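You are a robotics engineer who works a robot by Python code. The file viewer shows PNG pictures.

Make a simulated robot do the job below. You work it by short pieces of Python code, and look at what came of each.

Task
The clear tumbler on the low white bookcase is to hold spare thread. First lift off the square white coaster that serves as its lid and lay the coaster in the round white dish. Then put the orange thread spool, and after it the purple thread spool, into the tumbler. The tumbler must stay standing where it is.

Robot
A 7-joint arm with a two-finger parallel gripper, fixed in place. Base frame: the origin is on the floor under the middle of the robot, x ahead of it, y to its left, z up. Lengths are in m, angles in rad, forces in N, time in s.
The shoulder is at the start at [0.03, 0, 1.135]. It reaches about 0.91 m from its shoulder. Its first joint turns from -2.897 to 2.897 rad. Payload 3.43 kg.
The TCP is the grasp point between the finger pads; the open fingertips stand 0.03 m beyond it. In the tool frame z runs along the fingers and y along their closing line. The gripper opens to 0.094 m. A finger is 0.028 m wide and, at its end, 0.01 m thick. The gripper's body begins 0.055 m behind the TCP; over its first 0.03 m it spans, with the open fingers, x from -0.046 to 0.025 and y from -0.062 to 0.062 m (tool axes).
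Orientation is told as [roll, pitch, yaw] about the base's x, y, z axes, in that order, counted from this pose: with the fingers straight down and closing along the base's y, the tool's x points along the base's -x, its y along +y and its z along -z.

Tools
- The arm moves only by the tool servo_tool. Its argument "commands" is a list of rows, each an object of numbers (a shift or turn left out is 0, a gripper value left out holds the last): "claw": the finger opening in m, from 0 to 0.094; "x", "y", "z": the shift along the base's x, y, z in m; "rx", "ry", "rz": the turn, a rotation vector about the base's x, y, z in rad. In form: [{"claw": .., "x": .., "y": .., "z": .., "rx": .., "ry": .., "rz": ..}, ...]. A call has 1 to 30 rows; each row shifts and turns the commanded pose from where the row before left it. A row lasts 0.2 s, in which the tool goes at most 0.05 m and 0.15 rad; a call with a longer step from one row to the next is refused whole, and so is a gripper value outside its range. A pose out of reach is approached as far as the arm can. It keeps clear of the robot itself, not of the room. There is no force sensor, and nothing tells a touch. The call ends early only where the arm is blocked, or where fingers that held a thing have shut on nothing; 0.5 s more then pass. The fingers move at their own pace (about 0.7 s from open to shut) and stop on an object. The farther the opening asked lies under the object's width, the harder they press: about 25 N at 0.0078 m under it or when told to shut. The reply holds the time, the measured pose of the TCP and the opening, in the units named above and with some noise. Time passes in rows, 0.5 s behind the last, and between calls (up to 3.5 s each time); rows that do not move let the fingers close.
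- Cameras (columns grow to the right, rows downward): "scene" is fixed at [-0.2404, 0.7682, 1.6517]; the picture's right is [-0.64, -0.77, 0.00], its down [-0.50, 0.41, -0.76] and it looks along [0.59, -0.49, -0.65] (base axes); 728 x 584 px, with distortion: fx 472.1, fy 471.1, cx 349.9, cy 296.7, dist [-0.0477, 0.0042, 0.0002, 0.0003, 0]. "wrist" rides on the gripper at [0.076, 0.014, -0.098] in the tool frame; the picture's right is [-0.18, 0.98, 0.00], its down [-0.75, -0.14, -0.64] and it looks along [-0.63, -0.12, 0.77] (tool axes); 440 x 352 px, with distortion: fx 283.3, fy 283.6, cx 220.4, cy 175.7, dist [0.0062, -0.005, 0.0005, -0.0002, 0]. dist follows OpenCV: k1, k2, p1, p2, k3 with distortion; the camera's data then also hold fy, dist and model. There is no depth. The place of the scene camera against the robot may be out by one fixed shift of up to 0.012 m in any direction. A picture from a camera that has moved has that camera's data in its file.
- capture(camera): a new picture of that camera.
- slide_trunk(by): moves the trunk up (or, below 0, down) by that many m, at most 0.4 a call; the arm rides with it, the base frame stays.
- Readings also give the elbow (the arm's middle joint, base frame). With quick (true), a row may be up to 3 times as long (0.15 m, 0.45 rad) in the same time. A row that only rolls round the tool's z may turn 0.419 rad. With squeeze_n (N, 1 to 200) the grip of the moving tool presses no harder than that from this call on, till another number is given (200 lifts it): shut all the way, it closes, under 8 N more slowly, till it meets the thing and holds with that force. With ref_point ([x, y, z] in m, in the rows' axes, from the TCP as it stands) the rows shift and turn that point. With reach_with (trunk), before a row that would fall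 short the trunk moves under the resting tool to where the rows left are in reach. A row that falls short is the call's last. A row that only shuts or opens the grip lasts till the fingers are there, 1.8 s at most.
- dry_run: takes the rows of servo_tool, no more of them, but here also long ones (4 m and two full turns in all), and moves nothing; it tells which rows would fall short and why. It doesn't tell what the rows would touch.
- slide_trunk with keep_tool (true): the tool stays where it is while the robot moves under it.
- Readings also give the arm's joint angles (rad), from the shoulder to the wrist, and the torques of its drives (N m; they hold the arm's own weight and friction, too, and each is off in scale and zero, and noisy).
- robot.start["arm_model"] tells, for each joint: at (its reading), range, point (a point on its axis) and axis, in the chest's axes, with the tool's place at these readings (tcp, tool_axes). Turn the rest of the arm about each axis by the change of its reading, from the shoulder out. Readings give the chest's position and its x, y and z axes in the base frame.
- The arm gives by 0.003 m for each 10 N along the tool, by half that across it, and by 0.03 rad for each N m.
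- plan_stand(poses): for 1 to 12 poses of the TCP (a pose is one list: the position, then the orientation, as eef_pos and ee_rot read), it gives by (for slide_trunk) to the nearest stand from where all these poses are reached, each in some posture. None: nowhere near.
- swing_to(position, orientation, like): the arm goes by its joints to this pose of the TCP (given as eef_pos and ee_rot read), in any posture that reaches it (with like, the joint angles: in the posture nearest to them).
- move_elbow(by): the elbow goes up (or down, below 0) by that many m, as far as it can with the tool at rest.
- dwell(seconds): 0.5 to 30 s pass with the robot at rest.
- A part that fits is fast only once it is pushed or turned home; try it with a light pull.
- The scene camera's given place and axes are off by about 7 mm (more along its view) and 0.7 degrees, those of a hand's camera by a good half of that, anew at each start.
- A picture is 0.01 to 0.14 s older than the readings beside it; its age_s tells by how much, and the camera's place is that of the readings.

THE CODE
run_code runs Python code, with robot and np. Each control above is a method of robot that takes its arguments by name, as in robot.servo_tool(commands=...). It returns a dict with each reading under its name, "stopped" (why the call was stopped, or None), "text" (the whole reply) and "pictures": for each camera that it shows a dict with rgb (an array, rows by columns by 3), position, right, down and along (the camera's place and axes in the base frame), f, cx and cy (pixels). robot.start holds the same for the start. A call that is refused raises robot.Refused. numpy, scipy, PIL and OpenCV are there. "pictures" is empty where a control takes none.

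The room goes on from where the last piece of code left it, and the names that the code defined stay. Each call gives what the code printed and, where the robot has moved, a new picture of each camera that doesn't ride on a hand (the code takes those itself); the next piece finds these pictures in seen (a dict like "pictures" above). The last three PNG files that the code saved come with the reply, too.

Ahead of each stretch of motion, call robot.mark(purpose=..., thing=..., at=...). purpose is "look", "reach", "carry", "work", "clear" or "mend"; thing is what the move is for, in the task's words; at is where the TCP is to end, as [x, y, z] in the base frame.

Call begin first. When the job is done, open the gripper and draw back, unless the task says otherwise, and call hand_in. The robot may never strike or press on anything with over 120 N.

Request:
begin()

```text
The code runs in /workdir/runs/start0.
t: 0.0
eef_pos: [0.346, 0.3876, 1.3322]
ee_rot: [0.0, 0.002, 0.0]
finger_gap: 0.0939
joint angles: [-0.805, 0.382, 0.133, 1.082, -0.049, 1.681, 0.922]
joint torques: [0.05, -18.58, 0.67, -8.78, 0.05, 0.0, -0.25]
elbow: [0.1436, 0.126, 1.4587]
trunk travel left (down, up): [-0.145, 0.445]
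chest position: [0.0002, 0.0005, 1.1383]
chest axes: [[1.0, 0.0, -0.0002], [0.0, 1.0, -0.0002], [0.0002, 0.0002, 1.0]]
at 0 s; pictures: scene
```

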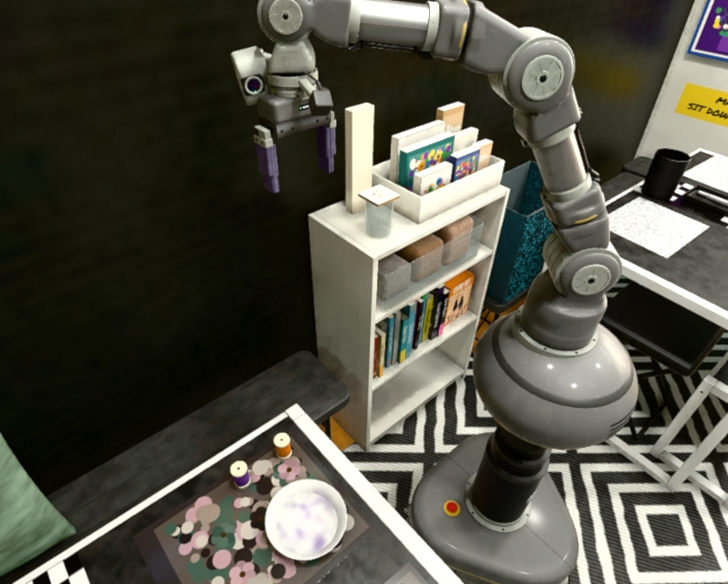

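```python
import cv2, json
from PIL import Image
print(robot.start.keys())
print(robot.start['arm_model'])
s=robot.capture(camera='scene'); w=robot.capture(camera='wrist')
S=s['pictures']['scene']; W=w['pictures']['wrist']
for P in (S,W): print({k:v for k,v in P.items() if k!='rgb'})
def save(P,name,box=None,sc=3):
    im=Image.fromarray(P['rgb'] if isinstance(P,dict) else P)
    if box: im=im.crop(box)
    im=im.resize((int(im.width*sc),int(im.height*sc)),Image.BICUBIC); im.save(name)
save(S,'a.png',(300,90,480,270),6); save(S,'b.png',(200,400,380,580),6); save(W,'c.png',None,2)
```

```text
dict_keys(['stopped', 'text', 't', 'eef_pos', 'ee_rot', 'finger_gap', 'joint angles', 'joint torques', 'elbow', 'trunk travel left (down, up)', 'chest position', 'chest axes', 'pictures', 'arm_model'])
{'at': [-0.8046, 0.38188, 0.1323, 1.08141, -0.04957, 1.68128, 0.92206], 'range': [[-2.86234, 2.86234], [-1.46608, 2.05949], [-2.56563, 2.56563], [0.03491, 2.56563], [-2.86234, 2.86234], [-2.00713, 2.00713], [-3.00197, 3.00197]], 'point': [[0.0298, -0.0001, -0.1684], [0.0298, -0.0002, -0.0028], [0.058, 0.0291, 0.0986], [0.1442, 0.1258, 0.3212], [0.2077, 0.2066, 0.3703], [0.3449, 0.3875, 0.3956], [0.3449, 0.3875, 0.3256]], 'axis': [[0.0002, 0.0002, -1.0], [-0.7206, 0.6934, 0.0], [0.2582, 0.2684, 0.9281], [-0.7992, 0.5991, 0.0491], [0.6005, 0.792, 0.1104], [-0.7968, 0.6042, -0.0001], [0.0002, 0.0001, -1.0]], 'slides': [False, False, False, False, False, False, False], 'tcp': [0.345, 0.3875, 0.1906], 'tool_axes': [[-1.0, 0.0001, -0.0002], [0.0001, 1.0, 0.0001], [0.0002, 0.0001, -1.0]]}
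{'position': array([-0.2404,  0.7682,  1.6517]), 'right': array([-0.636 , -0.7717,  0.    ]), 'down': array([-0.4989,  0.4112, -0.7629]), 'along': array([ 0.5888, -0.4852, -0.6465]), 'f': 472.1, 'cx': 349.9, 'cy': 296.7, 'fy': 471.1, 'dist': array([-0.0477,  0.0042,  0.0002,  0.0003,  0.    ]), 'model': 'radial', 'age_s': 0.059}
{'position': array([0.2697, 0.4019, 1.4297]), 'right': array([1.831e-01, 9.831e-01, 4.000e-04]), 'down': array([ 0.753 , -0.1406,  0.6428]), 'along': array([ 0.632 , -0.1174, -0.7661]), 'f': 283.3, 'cx': 220.4, 'cy': 175.7, 'fy': 283.6, 'dist': array([ 0.0062, -0.005 ,  0.0005, -0.0002,  0.    ]), 'model': 'radial', 'age_s': 0.023}
at 0 s; pictures: a.png, b.png, c.png
```

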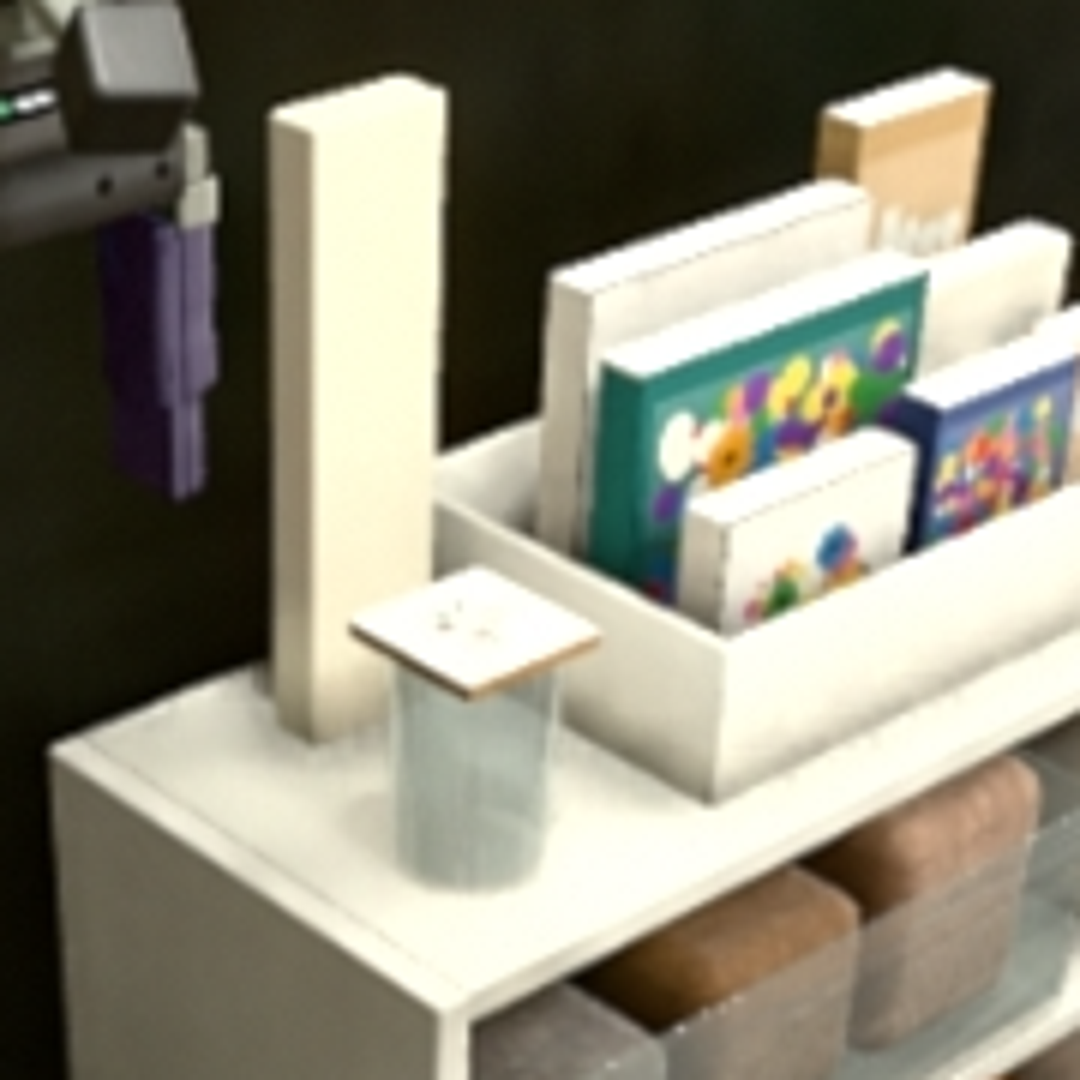

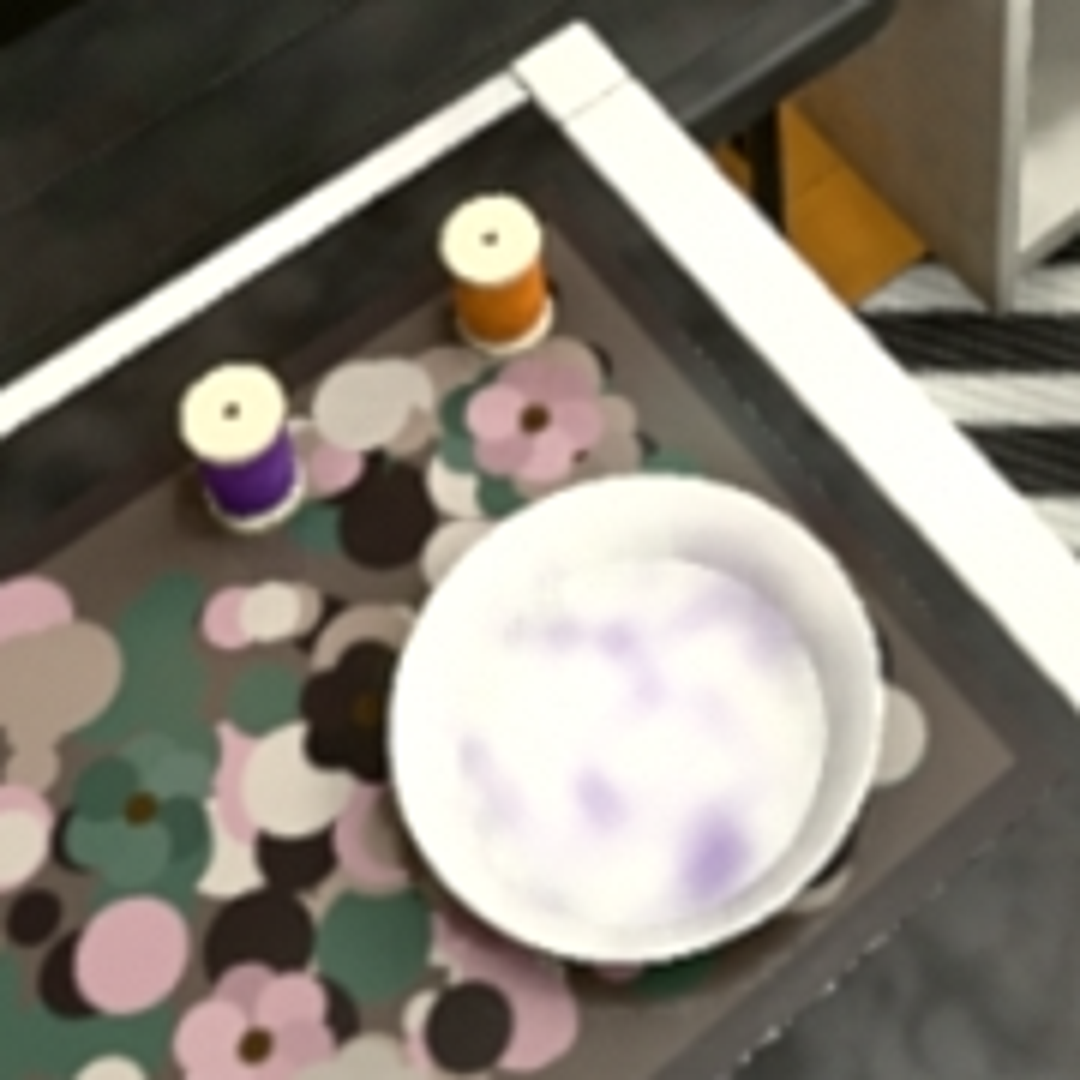

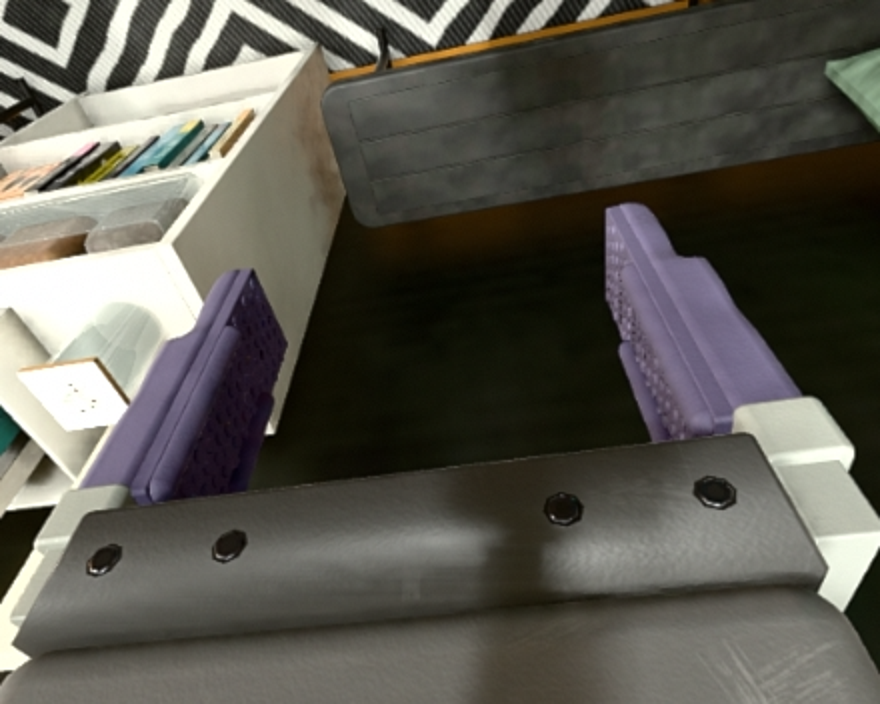

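```python
def ray(P,u,v):
    K=np.array([[P['f'],0,P['cx']],[0,P['fy'],P['cy']],[0,0,1]])
    x,y=cv2.undistortPoints(np.array([[[u,v]]],float),K,np.array(P['dist']))[0,0]
    d=x*P['right']+y*P['down']+P['along']; return np.array(P['position']),d/np.linalg.norm(d)
def tri(*obs):
    A=np.zeros((3,3));b=np.zeros(3);R=[ray(*o) for o in obs]
    for o,d in R:
        M=np.eye(3)-np.outer(d,d);A+=M;b+=M@o
    p=np.linalg.solve(A,b)
    return p.round(4),[round(float(np.linalg.norm(np.cross(p-o,d))),4) for o,d in R]
def onz(P,u,v,z):
    o,d=ray(P,u,v); return (o+d*(z-o[2])/d[2]).round(4)
def proj(P,p):
    K=np.array([[P['f'],0,P['cx']],[0,P['fy'],P['cy']],[0,0,1]])
    R=np.array([P['right'],P['down'],P['along']])
    q=(np.atleast_2d(p)-P['position'])@R.T
    return cv2.projectPoints(q.astype(float),np.zeros(3),np.zeros(3),K,np.array(P['dist']))[0][:,0]
def zc(box,sc,u,v): return (box[0]+(u+.5)/sc-.5, box[1]+(v+.5)/sc-.5)
S0,W0=S,W
save(W,'a.png',(0,110,110,240),8); save(S,'b.png',(345,175,415,245),14)
```

```text
at 0 s; pictures: a.png, b.png
```

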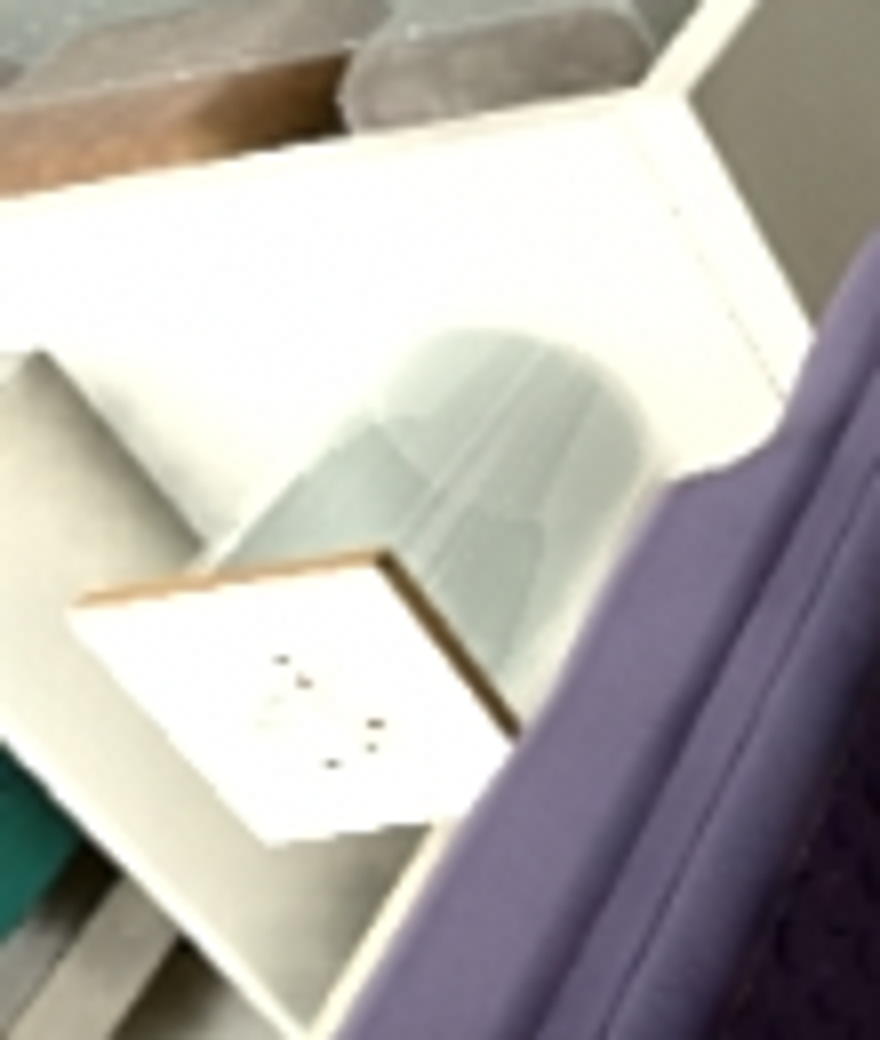

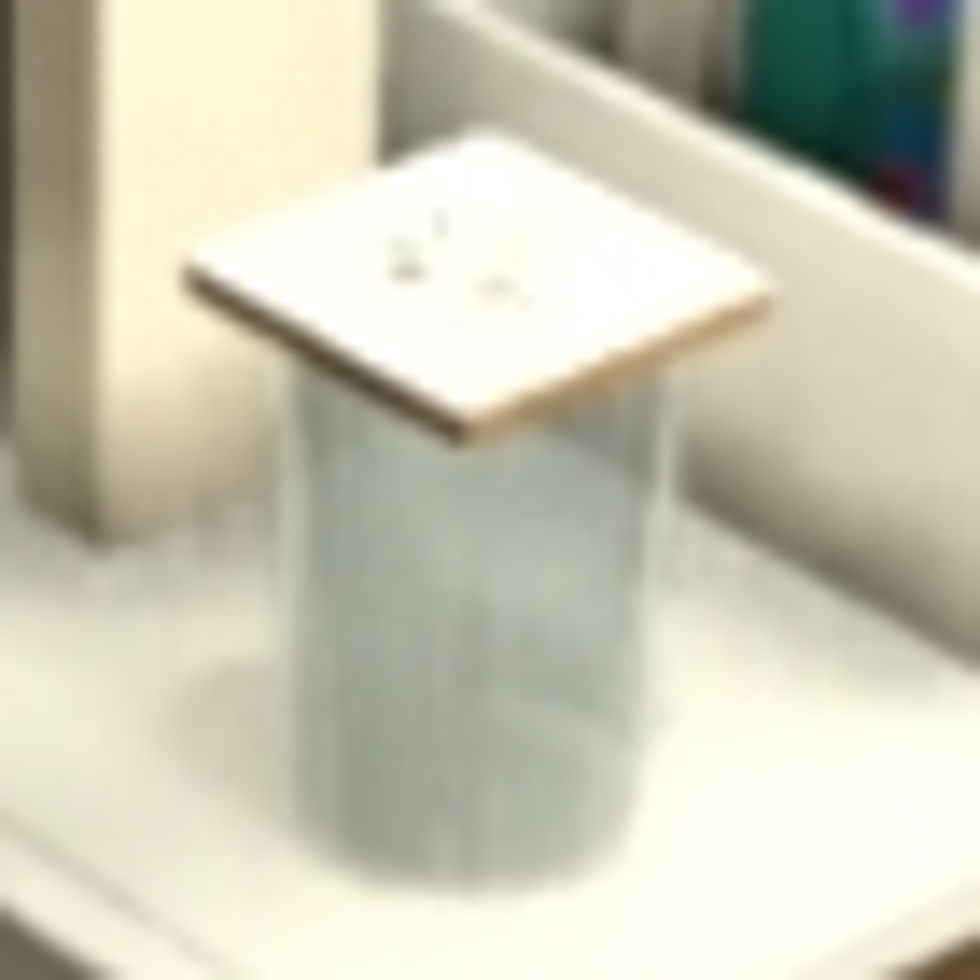

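```python
bs=(345,175);bw=(0,110)
cs=dict(near=(462,416),right=(778,286),far=(487,128),left=(182,260))
cw=dict(near=(377,565),right=(68,609),far=(272,846))
for k in cw: print(k,tri((S,*zc(bs,14,*cs[k])),(W,*zc(bw,8,*cw[k]))))
print('case corner',tri((S,*zc((300,90),6,443,1015)),(W,*zc(bw,8,688,97))))
print('box corner',tri((S,*zc((300,90),6,712,805)),(W,*zc(bw,8,42,348))))
print('case back corner',tri((S,*zc((300,90),6,50,748)),(W,*zc((0,0),2,273,433))))
print('case floor corner',tri((S,*zc((200,400),6,1003,312)),(W,*zc((0,0),2,318,45))))
```

```text
near (array([0.5257, 0.0508, 1.0655]), [0.0031, 0.0031])
right (array([ 0.5294, -0.0305,  1.0605]), [0.0048, 0.0048])
far (array([ 0.5983, -0.0204,  1.0699]), [0.0039, 0.0039])
case corner (array([0.4929, 0.0879, 0.9339]), [0.0026, 0.0026])
box corner (array([ 0.527 , -0.1108,  0.9439]), [0.0045, 0.0045])
case back corner (array([0.7557, 0.1009, 0.9534]), [0.0029, 0.0029])
case floor corner (array([ 0.5104,  0.0662, -0.027 ]), [0.0026, 0.0026])
at 0 s; pictures: none, as the robot has not moved
```

```python
b=(300,90)
for z in (1.055,1.065):
    C={k:onz(S,*zc(bs,14,*v),z) for k,v in cs.items()}
    print(C); ks=list(C); print([round(float(np.linalg.norm(C[ks[i]]-C[ks[(i+1)%4]])),4) for i in range(4)], np.mean(list(C.values()),0))
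p=onz(S,*zc(b,6,315,742),0.945);print('block base',p, onz(S,*zc(b,6,275,718),0.945))
for z in (1.2,1.22,1.24,1.26): print(z,[onz(S,*zc(b,6,*q),z) for q in ((312,128),(272,110),(445,88),(403,72))])
for z in (1.0,1.02,1.04): print('box top',onz(S,*zc(b,6,722,645),z))
b2=(200,400)
for z in (.70,.75,.8):
    print(z,'or top',onz(S,*zc(b2,6,490,238),z+.045),'or bot',onz(S,*zc(b2,6,505,312),z),'pu top',onz(S,*zc(b2,6,232,411),z+.045),'pu bot',onz(S,*zc(b2,6,254,485),z),'dish',onz(S,*zc(b2,6,637,718),z+.03), onz(S,*zc(b2,6,390,718),z+.03), onz(S,*zc(b2,6,884,718),z+.03))
save(S,'a.png',(220,0,380,210),5)
```

```text
{'near': array([0.5404, 0.0335, 1.055 ]), 'right': array([ 0.5395, -0.0458,  1.055 ]), 'far': array([ 0.6221, -0.0469,  1.055 ]), 'left': array([0.6184, 0.0343, 1.055 ])}
[0.0793, 0.0826, 0.0813, 0.078] [ 0.5801   -0.006225  1.055   ]
{'near': array([0.5273, 0.0458, 1.065 ]), 'right': array([ 0.5264, -0.0321,  1.065 ]), 'far': array([ 0.6076, -0.0333,  1.065 ]), 'left': array([0.6041, 0.0466, 1.065 ])}
[0.0779, 0.0812, 0.08, 0.0768] [0.56635 0.00675 1.065  ]
block base [ 0.692  -0.0084  0.945 ] [ 0.7226 -0.0081  0.945 ]
1.2 [array([ 0.7922, -0.0888,  1.2   ]), array([ 0.8238, -0.0903,  1.2   ]), array([ 0.7955, -0.1752,  1.2   ]), array([ 0.8265, -0.1752,  1.2   ])]
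1.22 [array([ 0.7464, -0.0508,  1.22  ]), array([ 0.7767, -0.0523,  1.22  ]), array([ 0.7497, -0.1334,  1.22  ]), array([ 0.7793, -0.1335,  1.22  ])]
1.24 [array([ 0.7007, -0.0129,  1.24  ]), array([ 0.7295, -0.0143,  1.24  ]), array([ 0.7038, -0.0916,  1.24  ]), array([ 0.7321, -0.0917,  1.24  ])]
1.26 [array([0.655 , 0.0251, 1.26  ]), array([0.6824, 0.0237, 1.26  ]), array([ 0.6579, -0.0498,  1.26  ]), array([ 0.6848, -0.0499,  1.26  ])]
box top [ 0.5664 -0.1559  1.    ]
box top [ 0.5417 -0.1275  1.02  ]
box top [ 0.5169 -0.0992  1.04  ]
0.7 or top [0.3066 0.513  0.745 ] or bot [0.3033 0.5137 0.7   ] pu top [0.3052 0.6213 0.745 ] pu bot [0.3016 0.6225 0.7   ] dish [0.1341 0.5714 0.73  ] [0.1849 0.6339 0.73  ] [0.0831 0.5093 0.73  ]
0.75 or top [0.2764 0.5271 0.795 ] or bot [0.2747 0.5271 0.75  ] pu top [0.2751 0.6294 0.795 ] pu bot [0.2731 0.6301 0.75  ] dish [0.1138 0.5821 0.78  ] [0.1618 0.6412 0.78  ] [0.0656 0.5233 0.78  ]
0.8 or top [0.2463 0.5412 0.845 ] or bot [0.2462 0.5404 0.8   ] pu top [0.245  0.6375 0.845 ] pu bot [0.2447 0.6378 0.8   ] dish [0.0935 0.5928 0.83  ] [0.1388 0.6485 0.83  ] [0.048  0.5374 0.83  ]
at 0 s; pictures: a.png
```

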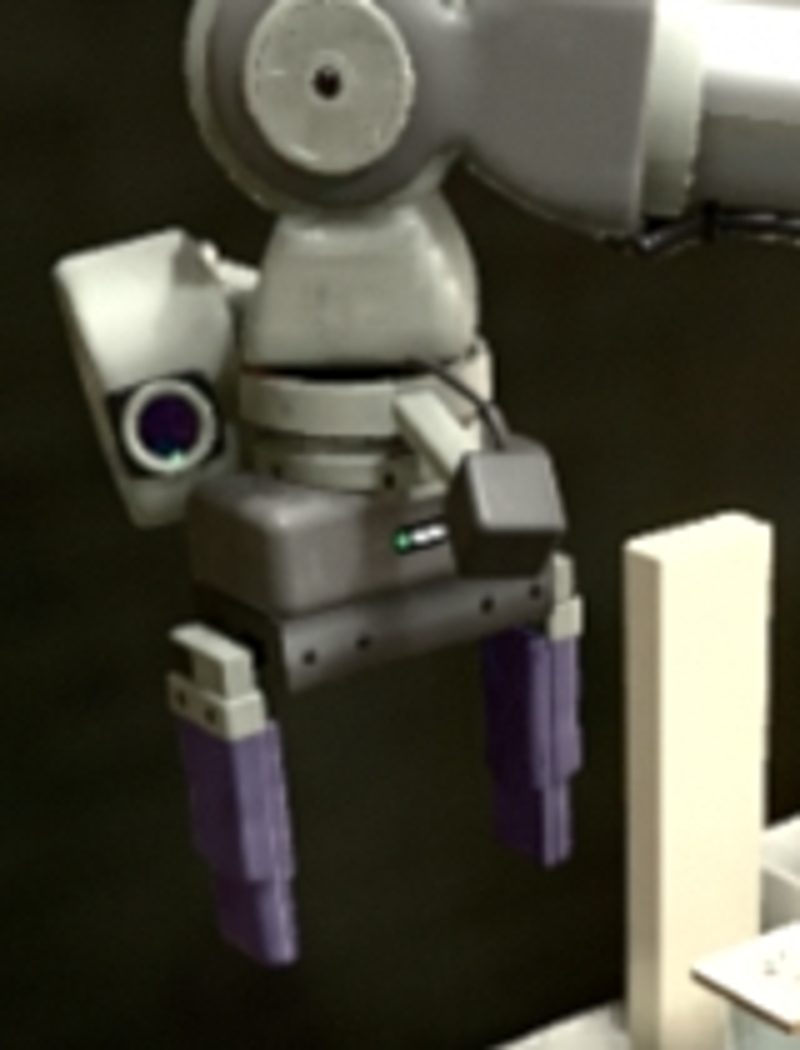

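```python
from scipy.spatial.transform import Rotation as Rot
from PIL import ImageDraw
def overlay(P,pts,name,box,sc,lines=()):
    im=Image.fromarray(P['rgb']).crop(box); im=im.resize((int(im.width*sc),int(im.height*sc)),Image.BICUBIC)
    d=ImageDraw.Draw(im)
    f=lambda q:[((u-box[0]+.5)*sc-.5,(v-box[1]+.5)*sc-.5) for u,v in proj(P,np.array(q,float))]
    if len(pts):
        for u,v in f(pts): d.ellipse((u-3,v-3,u+3,v+3),fill='red')
    for L in lines: d.line(f(L),fill='red',width=1)
    im.save(name)
t=np.array(robot.start['eef_pos'])
pts=[t+[a,sg*bb,-0.03] for a in(-.014,.014) for sg in(-1,1) for bb in(.047,.057)]
overlay(S,pts,'a.png',(240,100,350,210),8); overlay(W,pts,'b.png',(0,0,440,352),2.5)
ax=np.array([0.6042,0.7968,0]); n=np.array([-0.7968,0.6042,0])
for off in (0,.02,.03):
  for q in ((55,268),(140,525),(180,232)):
    o,d=ray(S,*zc((220,0),5,*q)); k=((t+off*n-o)@n)/(d@n); p=o+k*d
    print(off,q,round((p-t)@ax,3),round(p[2]-t[2],3))
print(robot.dry_run(commands=[dict(x=.19,y=-.375,z=-.16),dict(x=.03,z=-.085)])['text'])
print(robot.plan_stand(poses=[[.565,.01,1.085,0,0,0],[.11,.58,.78,0,0,1.3],[.275,.53,.78,0,0,0.8],[.275,.63,.78,0,0,0.8]])['text'])
```

```text
0 (55, 268) 0.082 0.166
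0 (140, 525) 0.068 0.096
0 (180, 232) 0.047 0.174
0.02 (55, 268) 0.078 0.17
0.02 (140, 525) 0.065 0.103
0.02 (180, 232) 0.044 0.178
0.03 (55, 268) 0.076 0.172
0.03 (140, 525) 0.063 0.106
0.03 (180, 232) 0.043 0.18
every row is in reach
by: None
at 0 s; pictures: scene, a.png, b.png
```

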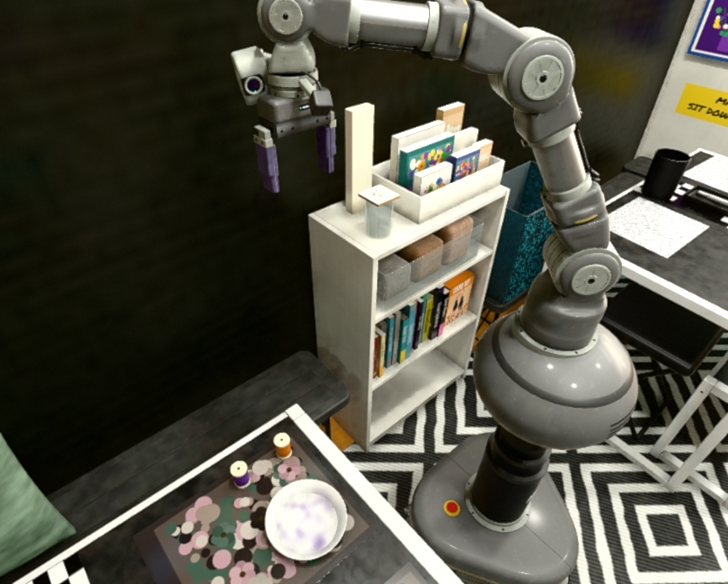

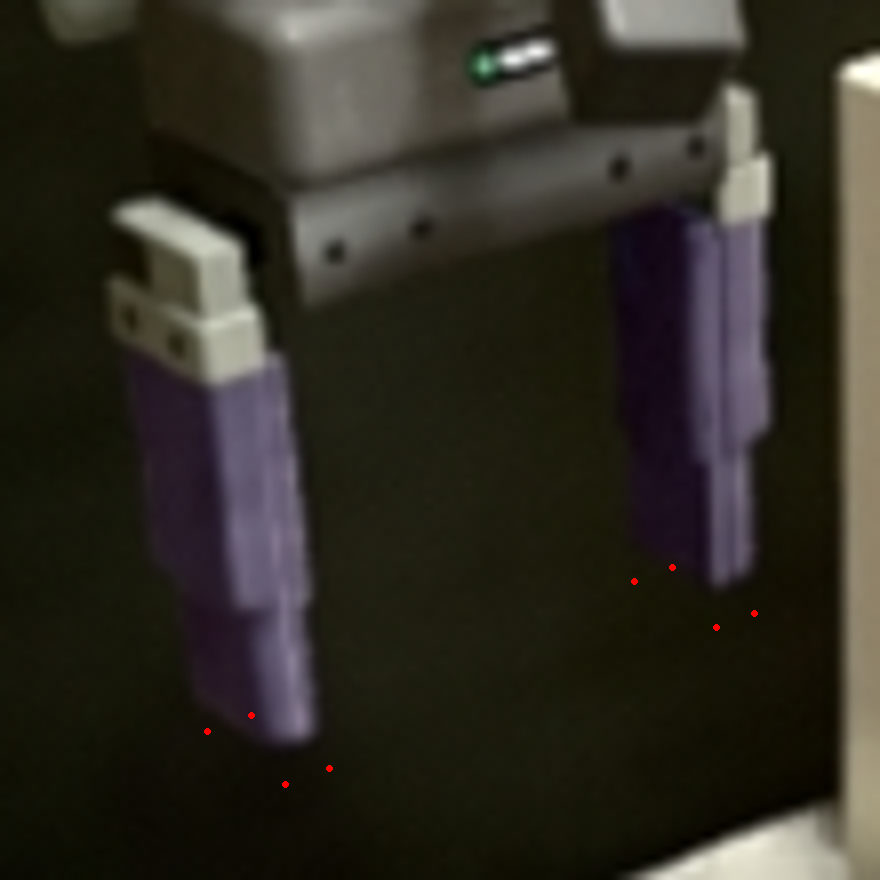

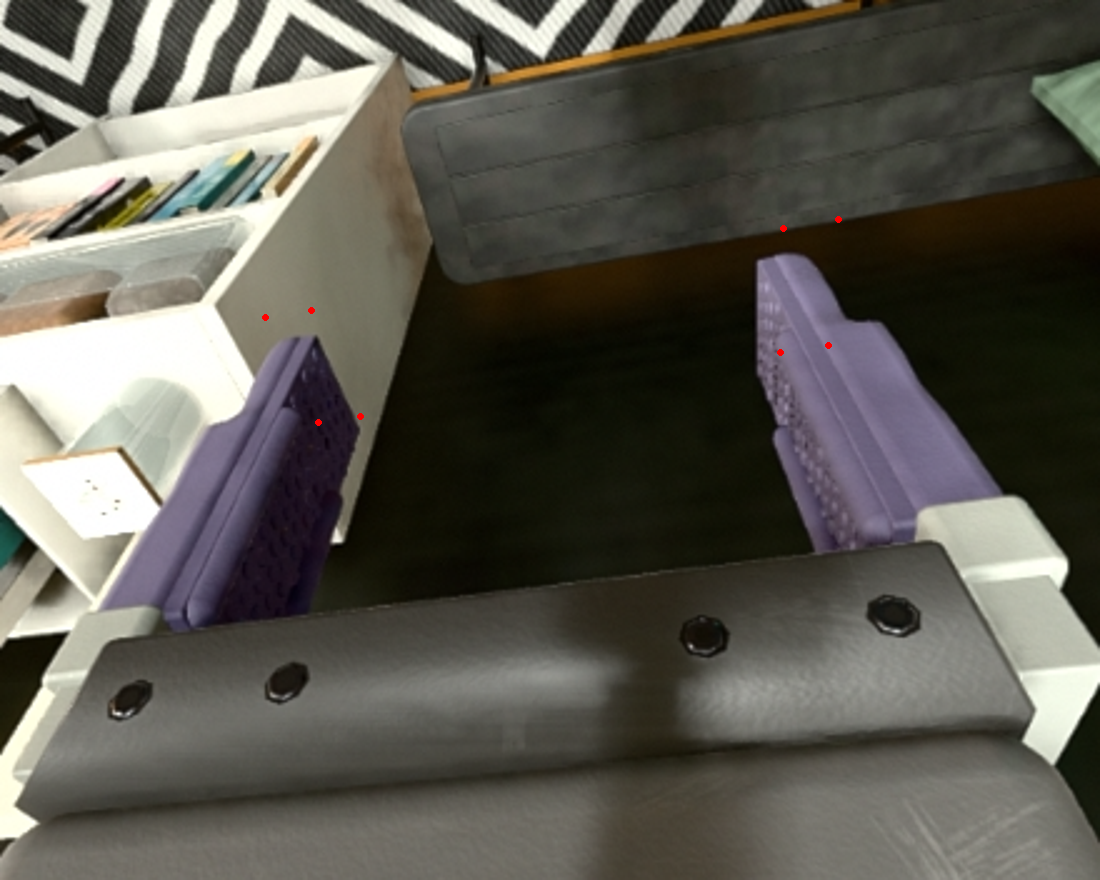

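```python
Ws=[robot.capture(camera='wrist') for _ in range(6)]
Wm=np.mean([r['pictures']['wrist']['rgb'] for r in Ws],0)
print([ (r.get('eef_pos'),r.get('ee_rot'),r.get('finger_gap')) for r in Ws]); print([r['pictures']['wrist']['position'] for r in Ws]);print([r['pictures']['wrist']['along'] for r in Ws])
g=(255*(Wm/255)**0.55).astype(np.uint8)
save(g,'a.png',(50,120,170,260),7); save(g,'b.png',(290,90,410,230),7)
for p in [[.565,.01,1.085,0,0,0],[.11,.58,.78,0,0,1.3],[.11,.58,.78,0,0,0],[.275,.53,.78,0,0,0.8],[.275,.63,.78,0,0,0.8],[.275,.63,.82,0,0,0.8]]:
    print(p,robot.plan_stand(poses=[p])['text'])
    print('   ',robot.dry_run(commands=[dict(x=p[0]-t[0],y=p[1]-t[1],z=p[2]-t[2],rz=p[5])])['text'])
```

```text
[(None, None, None), (None, None, None), (None, None, None), (None, None, None), (None, None, None), (None, None, None)]
[array([0.2697, 0.4019, 1.4297]), array([0.2697, 0.4019, 1.4297]), array([0.2697, 0.4019, 1.4297]), array([0.2697, 0.4019, 1.4297]), array([0.2697, 0.4019, 1.4297]), array([0.2697, 0.4019, 1.4297])]
[array([ 0.632 , -0.1174, -0.7661]), array([ 0.632 , -0.1174, -0.7661]), array([ 0.632 , -0.1174, -0.7661]), array([ 0.632 , -0.1174, -0.7661]), array([ 0.632 , -0.1174, -0.7661]), array([ 0.632 , -0.1174, -0.7661])]
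[0.565, 0.01, 1.085, 0, 0, 0] by: 0.0
    every row is in reach
[0.11, 0.58, 0.78, 0, 0, 1.3] by: -0.1
    every row is in reach
[0.11, 0.58, 0.78, 0, 0, 0] by: -0.1
    every row is in reach
[0.275, 0.53, 0.78, 0, 0, 0.8] by: -0.1
    every row is in reach
[0.275, 0.63, 0.78, 0, 0, 0.8] by: None
    every row is in reach
[0.275, 0.63, 0.82, 0, 0, 0.8] by: None
    every row is in reach
at 0 s; pictures: scene, a.png, b.png
```

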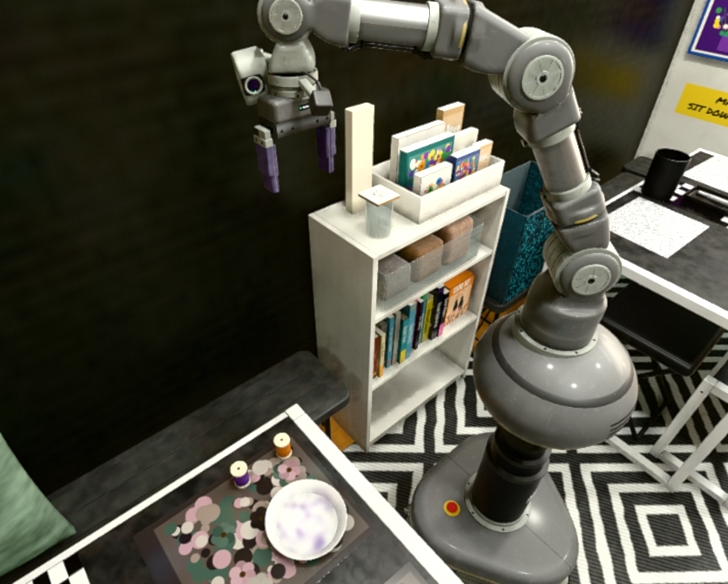

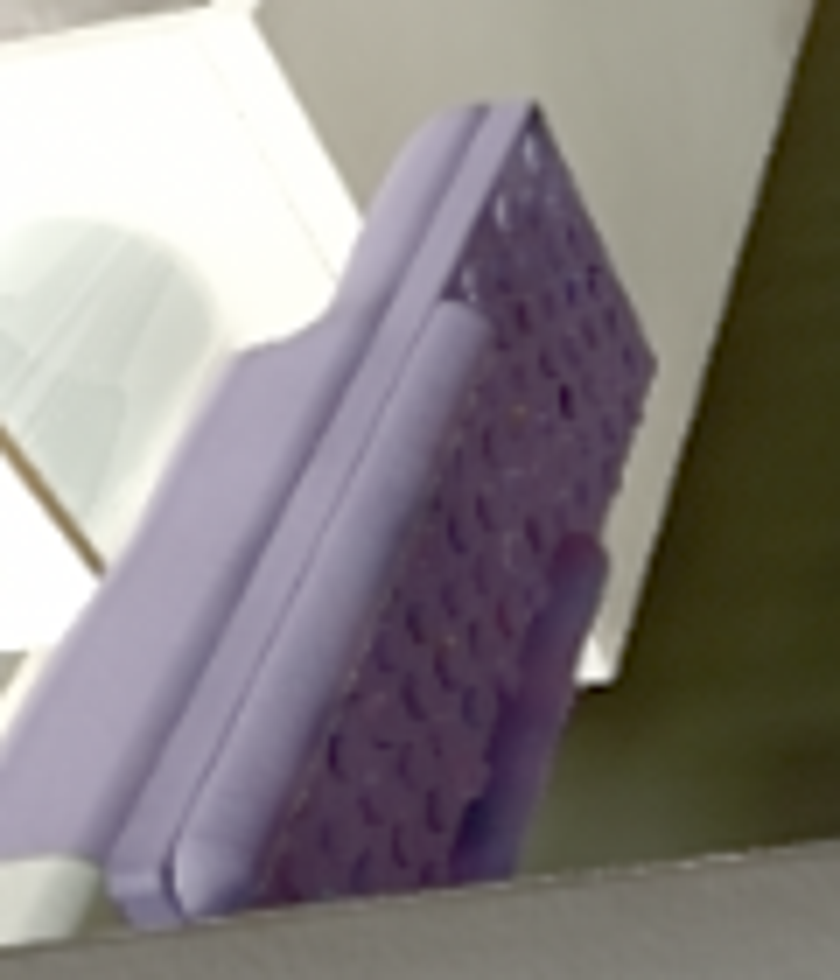

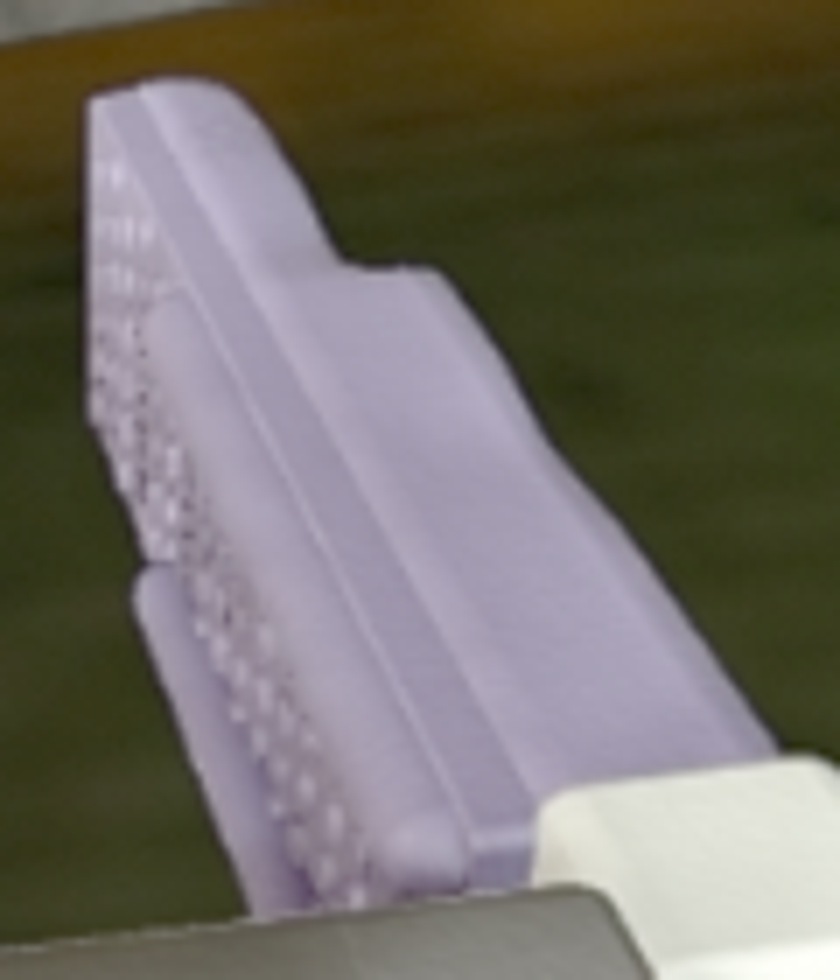

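```python
from scipy.optimize import least_squares
R0=np.diag([-1.,1,-1])
def Rtool(rpy): return Rot.from_euler('xyz',rpy).as_matrix()@R0
Rt=Rtool(robot.start['ee_rot'])
camt=Rt.T@(W['position']-t); camR=Rt.T@np.array([W['right'],W['down'],W['along']]).T
print(camt,camR.T)
tipobs=np.array([zc((50,120),7,537,100),zc((50,120),7,657,362),zc((290,90),7,88,97),zc((290,90),7,88,412)])
def Pw(dx,dr):
    R=Rot.from_rotvec(dr).as_matrix()@camR
    return dict(W,position=camt+dx,right=R[:,0],down=R[:,1],along=R[:,2])
def res(p,fix):
    hw,hg,zz=p[6:9]
    pts=np.array([[hw,-hg,zz],[-hw,-hg,zz],[hw,hg,zz],[-hw,hg,zz]])
    return np.r_[(proj(Pw(p[:3],p[3:6]),pts)-tipobs).ravel()/.4,p[:3]/.005,p[3:6]/.005,(hw-.014)/.002,(hg-.047)/fix,(zz-.03)/.001]
for fix in (.0002,.002):
    r=least_squares(res,[0]*6+[.014,.047,.03],args=(fix,),x_scale=.001);print(r.x.round(4),r.fun.round(1))
for q in tipobs:
    o,d=ray(Pw(np.zeros(3),np.zeros(3)),*q);print((o+d*(.03-o[2])/d[2]).round(4))
```

```text
[ 0.07649485  0.0143     -0.09734721] [[-1.83098834e-01  9.83100000e-01 -7.66198956e-04]
 [-7.51712895e-01 -1.40600000e-01 -6.44304713e-01]
 [-6.33530935e-01 -1.17400000e-01  7.64834469e-01]]
[ 0.0077  0.0039 -0.0048  0.0002  0.0013  0.0002  0.0136  0.047   0.0302] [-0.9 -1.   0.8  1.   0.1  1.2  0.1 -1.2  1.5  0.8 -1.   0.   0.3  0.
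 -0.2 -0.2  0.2]
[ 0.0049  0.0033 -0.0006  0.0001  0.0013  0.0001  0.0131  0.0454  0.03  ] [-0.8 -1.1  0.8  1.   0.   1.2  0.1 -1.2  1.   0.7 -0.1  0.   0.3  0.
 -0.4 -0.8  0. ]
[ 0.0081 -0.0483  0.03  ]
[-0.0175 -0.0485  0.03  ]
[0.0087 0.042  0.03  ]
[-0.0181  0.042   0.03  ]
at 0 s; pictures: none, as the robot has not moved
```

```python
cal=dict(dx=np.array([.0065,.0036,-.003]),dr=np.array([0,.0013,0]))
cur=dict(robot.start); cmd=dict(p=np.array([0.3455,0.3877,1.3315]),yaw=0.0)
def fixW(P,rpy,dx=None,dr=None):
    dx=cal['dx'] if dx is None else dx; dr=cal['dr'] if dr is None else dr
    R=Rtool(rpy); D=Rot.from_rotvec(R@dr).as_matrix()
    return dict(P,position=P['position']+R@dx,right=D@P['right'],down=D@P['down'],along=D@P['along'])
shots=[(W0,dict(cur))]
def shot():
    P=robot.capture(camera='wrist')['pictures']['wrist']; shots.append((P,dict(cur))); return fixW(P,cur['ee_rot'])
def rows_for(way,yaw=None,claw=None,vmax=.04,rad=.05,yawspan=(0,1)):
    pts=[cmd['p']]+[np.array(w,float) for w in way]
    path=[pts[0]]
    for i in range(1,len(pts)-1):
        a,b,c=pts[i-1:i+2]; la,lc=np.linalg.norm(a-b),np.linalg.norm(c-b)
        A=b+(a-b)/la*min(rad,la*.5);C=b+(c-b)/lc*min(rad,lc*.5)
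        for s in np.linspace(0,1,15): path.append((1-s)**2*A+2*s*(1-s)*b+s*s*C)
    path=np.array(path+[pts[-1]]); L=np.r_[0,np.cumsum(np.linalg.norm(np.diff(path,axis=0),axis=1))]
    dy=0 if yaw is None else yaw-cmd['yaw']
    for n in range(1,61):
        wv=np.array([min(1,(i+1)/3.5,(n-i)/3.5) for i in range(n)]); s=np.r_[0,np.cumsum(wv)]/wv.sum()
        Y=dy*np.clip((s-yawspan[0])/(yawspan[1]-yawspan[0]),0,1)
        if np.diff(s).max()*L[-1]<=vmax and np.abs(np.diff(Y)).max()<=.14: break
    Q=np.array([np.interp(s*L[-1],L,path[:,k]) for k in range(3)]).T
    rows=[dict(x=float(d[0]),y=float(d[1]),z=float(d[2]),rz=float(r)) for d,r in zip(np.diff(Q,axis=0),np.diff(Y))]
    if claw is not None: rows[min(len(rows)-1,claw[1])]['claw']=claw[0]
    return rows
def show(r):
    global cur; cur=r
    print({k:r[k] for k in ('stopped','t','eef_pos','ee_rot','finger_gap','joint angles','joint torques','elbow','chest position')})
def go(way,yaw=None,claw=None,vmax=.04,rad=.05,yawspan=(0,1),**kw):
    rows=rows_for(way,yaw,claw,vmax,rad,yawspan)
    dr=robot.dry_run(commands=rows)['text']
    if 'every row is in reach' not in dr: print('NOT MOVED',dr); return None
    r=robot.servo_tool(commands=rows,**kw); cmd['p']=np.array(way[-1],float)
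    if yaw is not None: cmd['yaw']=yaw
    print(len(rows),'rows; cmd',cmd); show(r); return r
robot.mark(purpose='reach',thing='square white coaster',at=[.55,.018,1.17])
r=go([[.55,.018,1.17]])
print(r['pictures'].keys())
W1=shot(); save(W1,'a.png',None,2.5)
```

```text
14 rows; cmd {'p': array([0.55 , 0.018, 1.17 ]), 'yaw': 0.0}
{'stopped': None, 't': 3.2, 'eef_pos': [0.5492, 0.0183, 1.1694], 'ee_rot': [0.002, 0.004, 0.0], 'finger_gap': 0.0939, 'joint angles': [-0.108, 0.445, -0.103, 1.463, 0.049, 1.237, -0.002], 'joint torques': [-0.25, -19.93, -0.36, -8.98, 0.06, -0.1, -0.23], 'elbow': [0.2195, 0.019, 1.4477], 'chest position': [0.0004, 0.0003, 1.1383]}
dict_keys([])
at 3 s; pictures: scene, a.png
```

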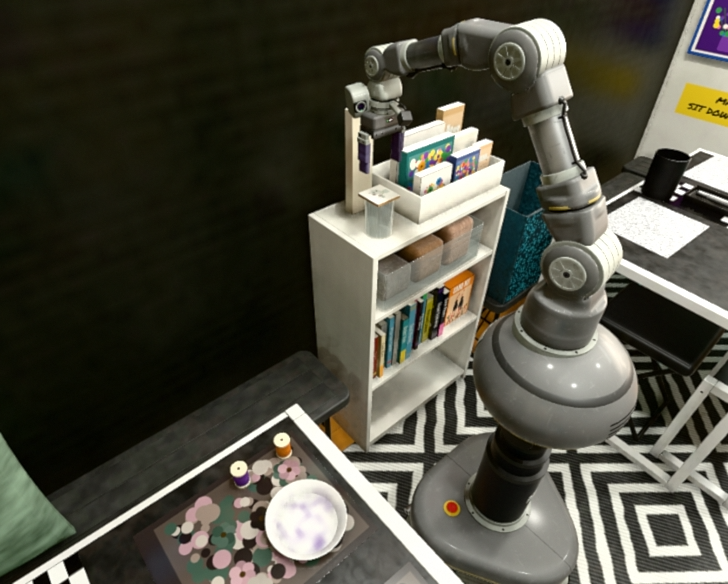

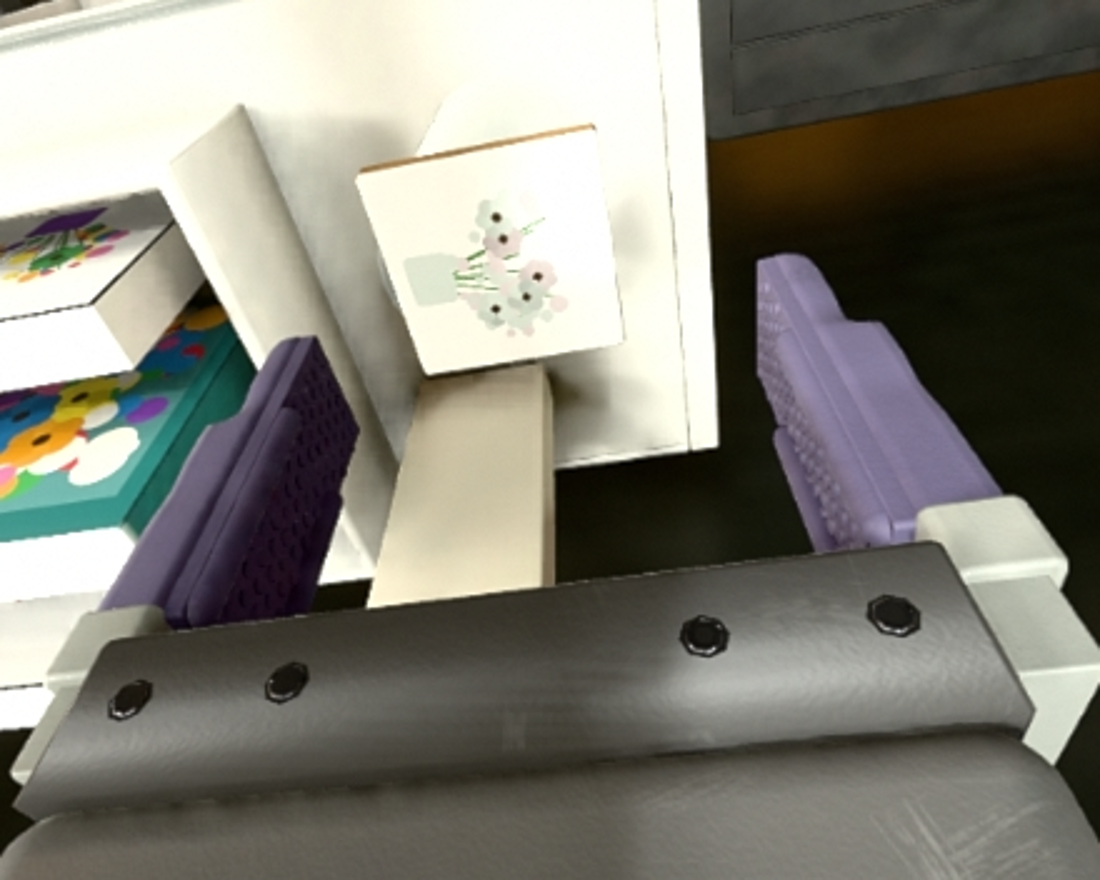

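```python
S1=seen['scene']; t1=np.array(cur['eef_pos'])
W0f=fixW(W0,robot.start['ee_rot'])
save(W1,'a.png',(130,25,270,165),7)
c1=dict(near=(595,128),right=(357,176),far=(426,375),left=(624,340))
for k in cw: print(k,tri((W1,*zc((0,0),2.5,*c1[k])),(W0f,*zc(bw,8,*cw[k]))))
d0=[(282,660),(304,682),(376,723),(372,747),(333,764)]; d1=[(497,217),(503,239),(537,276),(526,296),(495,309)]
for a,b_ in zip(d0,d1): print(tri((W1,*zc((0,0),2.5,*b_)),(W0f,*zc(bw,8,*a))))
print('box',tri((W1,*zc((0,0),2.5,241,103)),(W0f,*zc(bw,8,42,348))))
print('back',tri((W1,*zc((0,0),2.5,718,447)),(W0f,*zc((0,0),2,273,433))))
pts=[t1+[a,sg*bb,-0.03] for a in(-.014,.014) for sg in(-1,1) for bb in(.047,.057)]
overlay(S1,pts,'b.png',(330,110,430,240),8)
```

```text
near (array([0.5327, 0.0374, 1.0465]), [0.0011, 0.0011])
right (array([ 0.5324, -0.0387,  1.047 ]), [0.0004, 0.0004])
far (array([ 0.6104, -0.0393,  1.0478]), [0.0019, 0.0019])
(array([0.5532, 0.0021, 1.0493]), [0.0011, 0.0011])
(array([0.5612, 0.0022, 1.0485]), [0.001, 0.001])
(array([0.5768, 0.0106, 1.0479]), [0.0011, 0.0011])
(array([0.5836, 0.0053, 1.0481]), [0.0013, 0.0013])
(array([ 0.5864, -0.0065,  1.0488]), [0.0014, 0.0014])
box (array([ 0.5259, -0.1153,  0.9334]), [0.0009, 0.0009])
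back (array([0.7708, 0.0865, 0.9302]), [0.0012, 0.0012])
at 3 s; pictures: a.png, b.png
```

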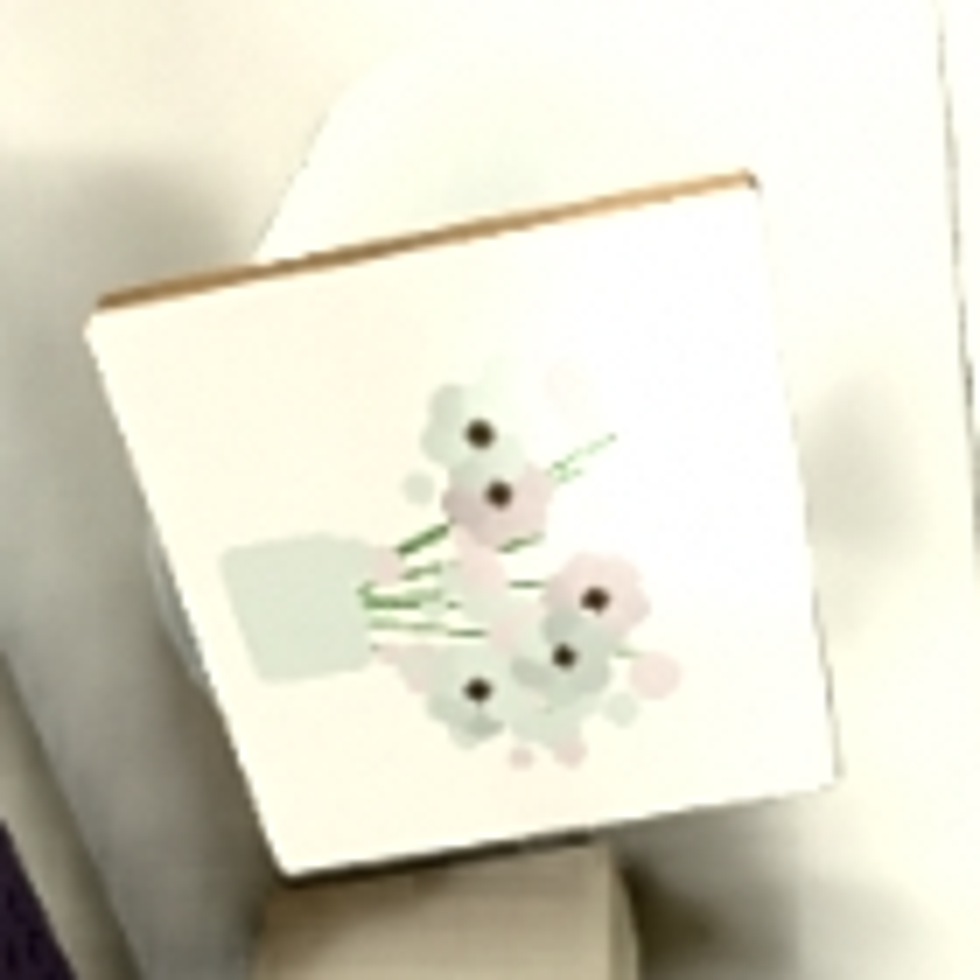

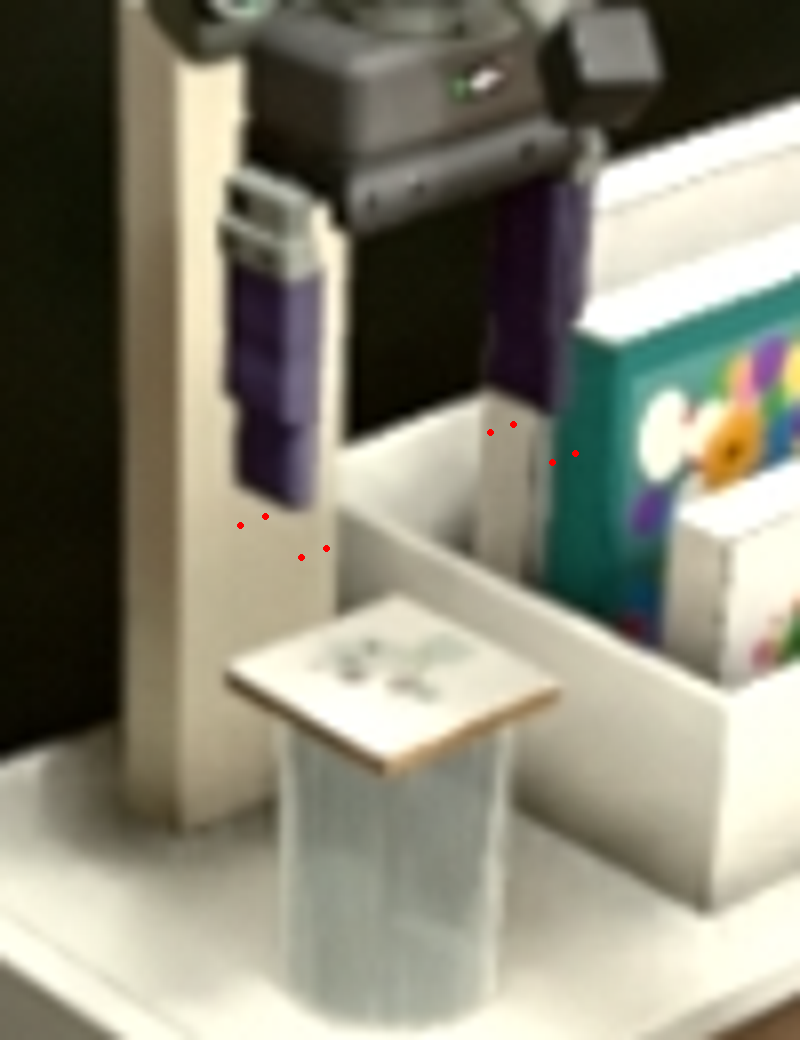

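```python
def avg(cam,n=8):
    Ps=[robot.capture(camera=cam)['pictures'][cam] for _ in range(n)]
    return np.mean([p['rgb'] for p in Ps],0)
Wa=avg('wrist'); Sa=avg('scene')
def st(A,lo,hi): return np.clip((A-lo)/(hi-lo)*255,0,255).astype(np.uint8)
save(st(Wa,150,255),'a.png',(130,20,270,165),7)
save(st(Wa,230,255),'b.png',(130,20,270,165),7)
save(st(Sa,100,255),'c.png',(345,175,415,245),14)
```

```text
at 3 s; pictures: a.png, b.png, c.png
```

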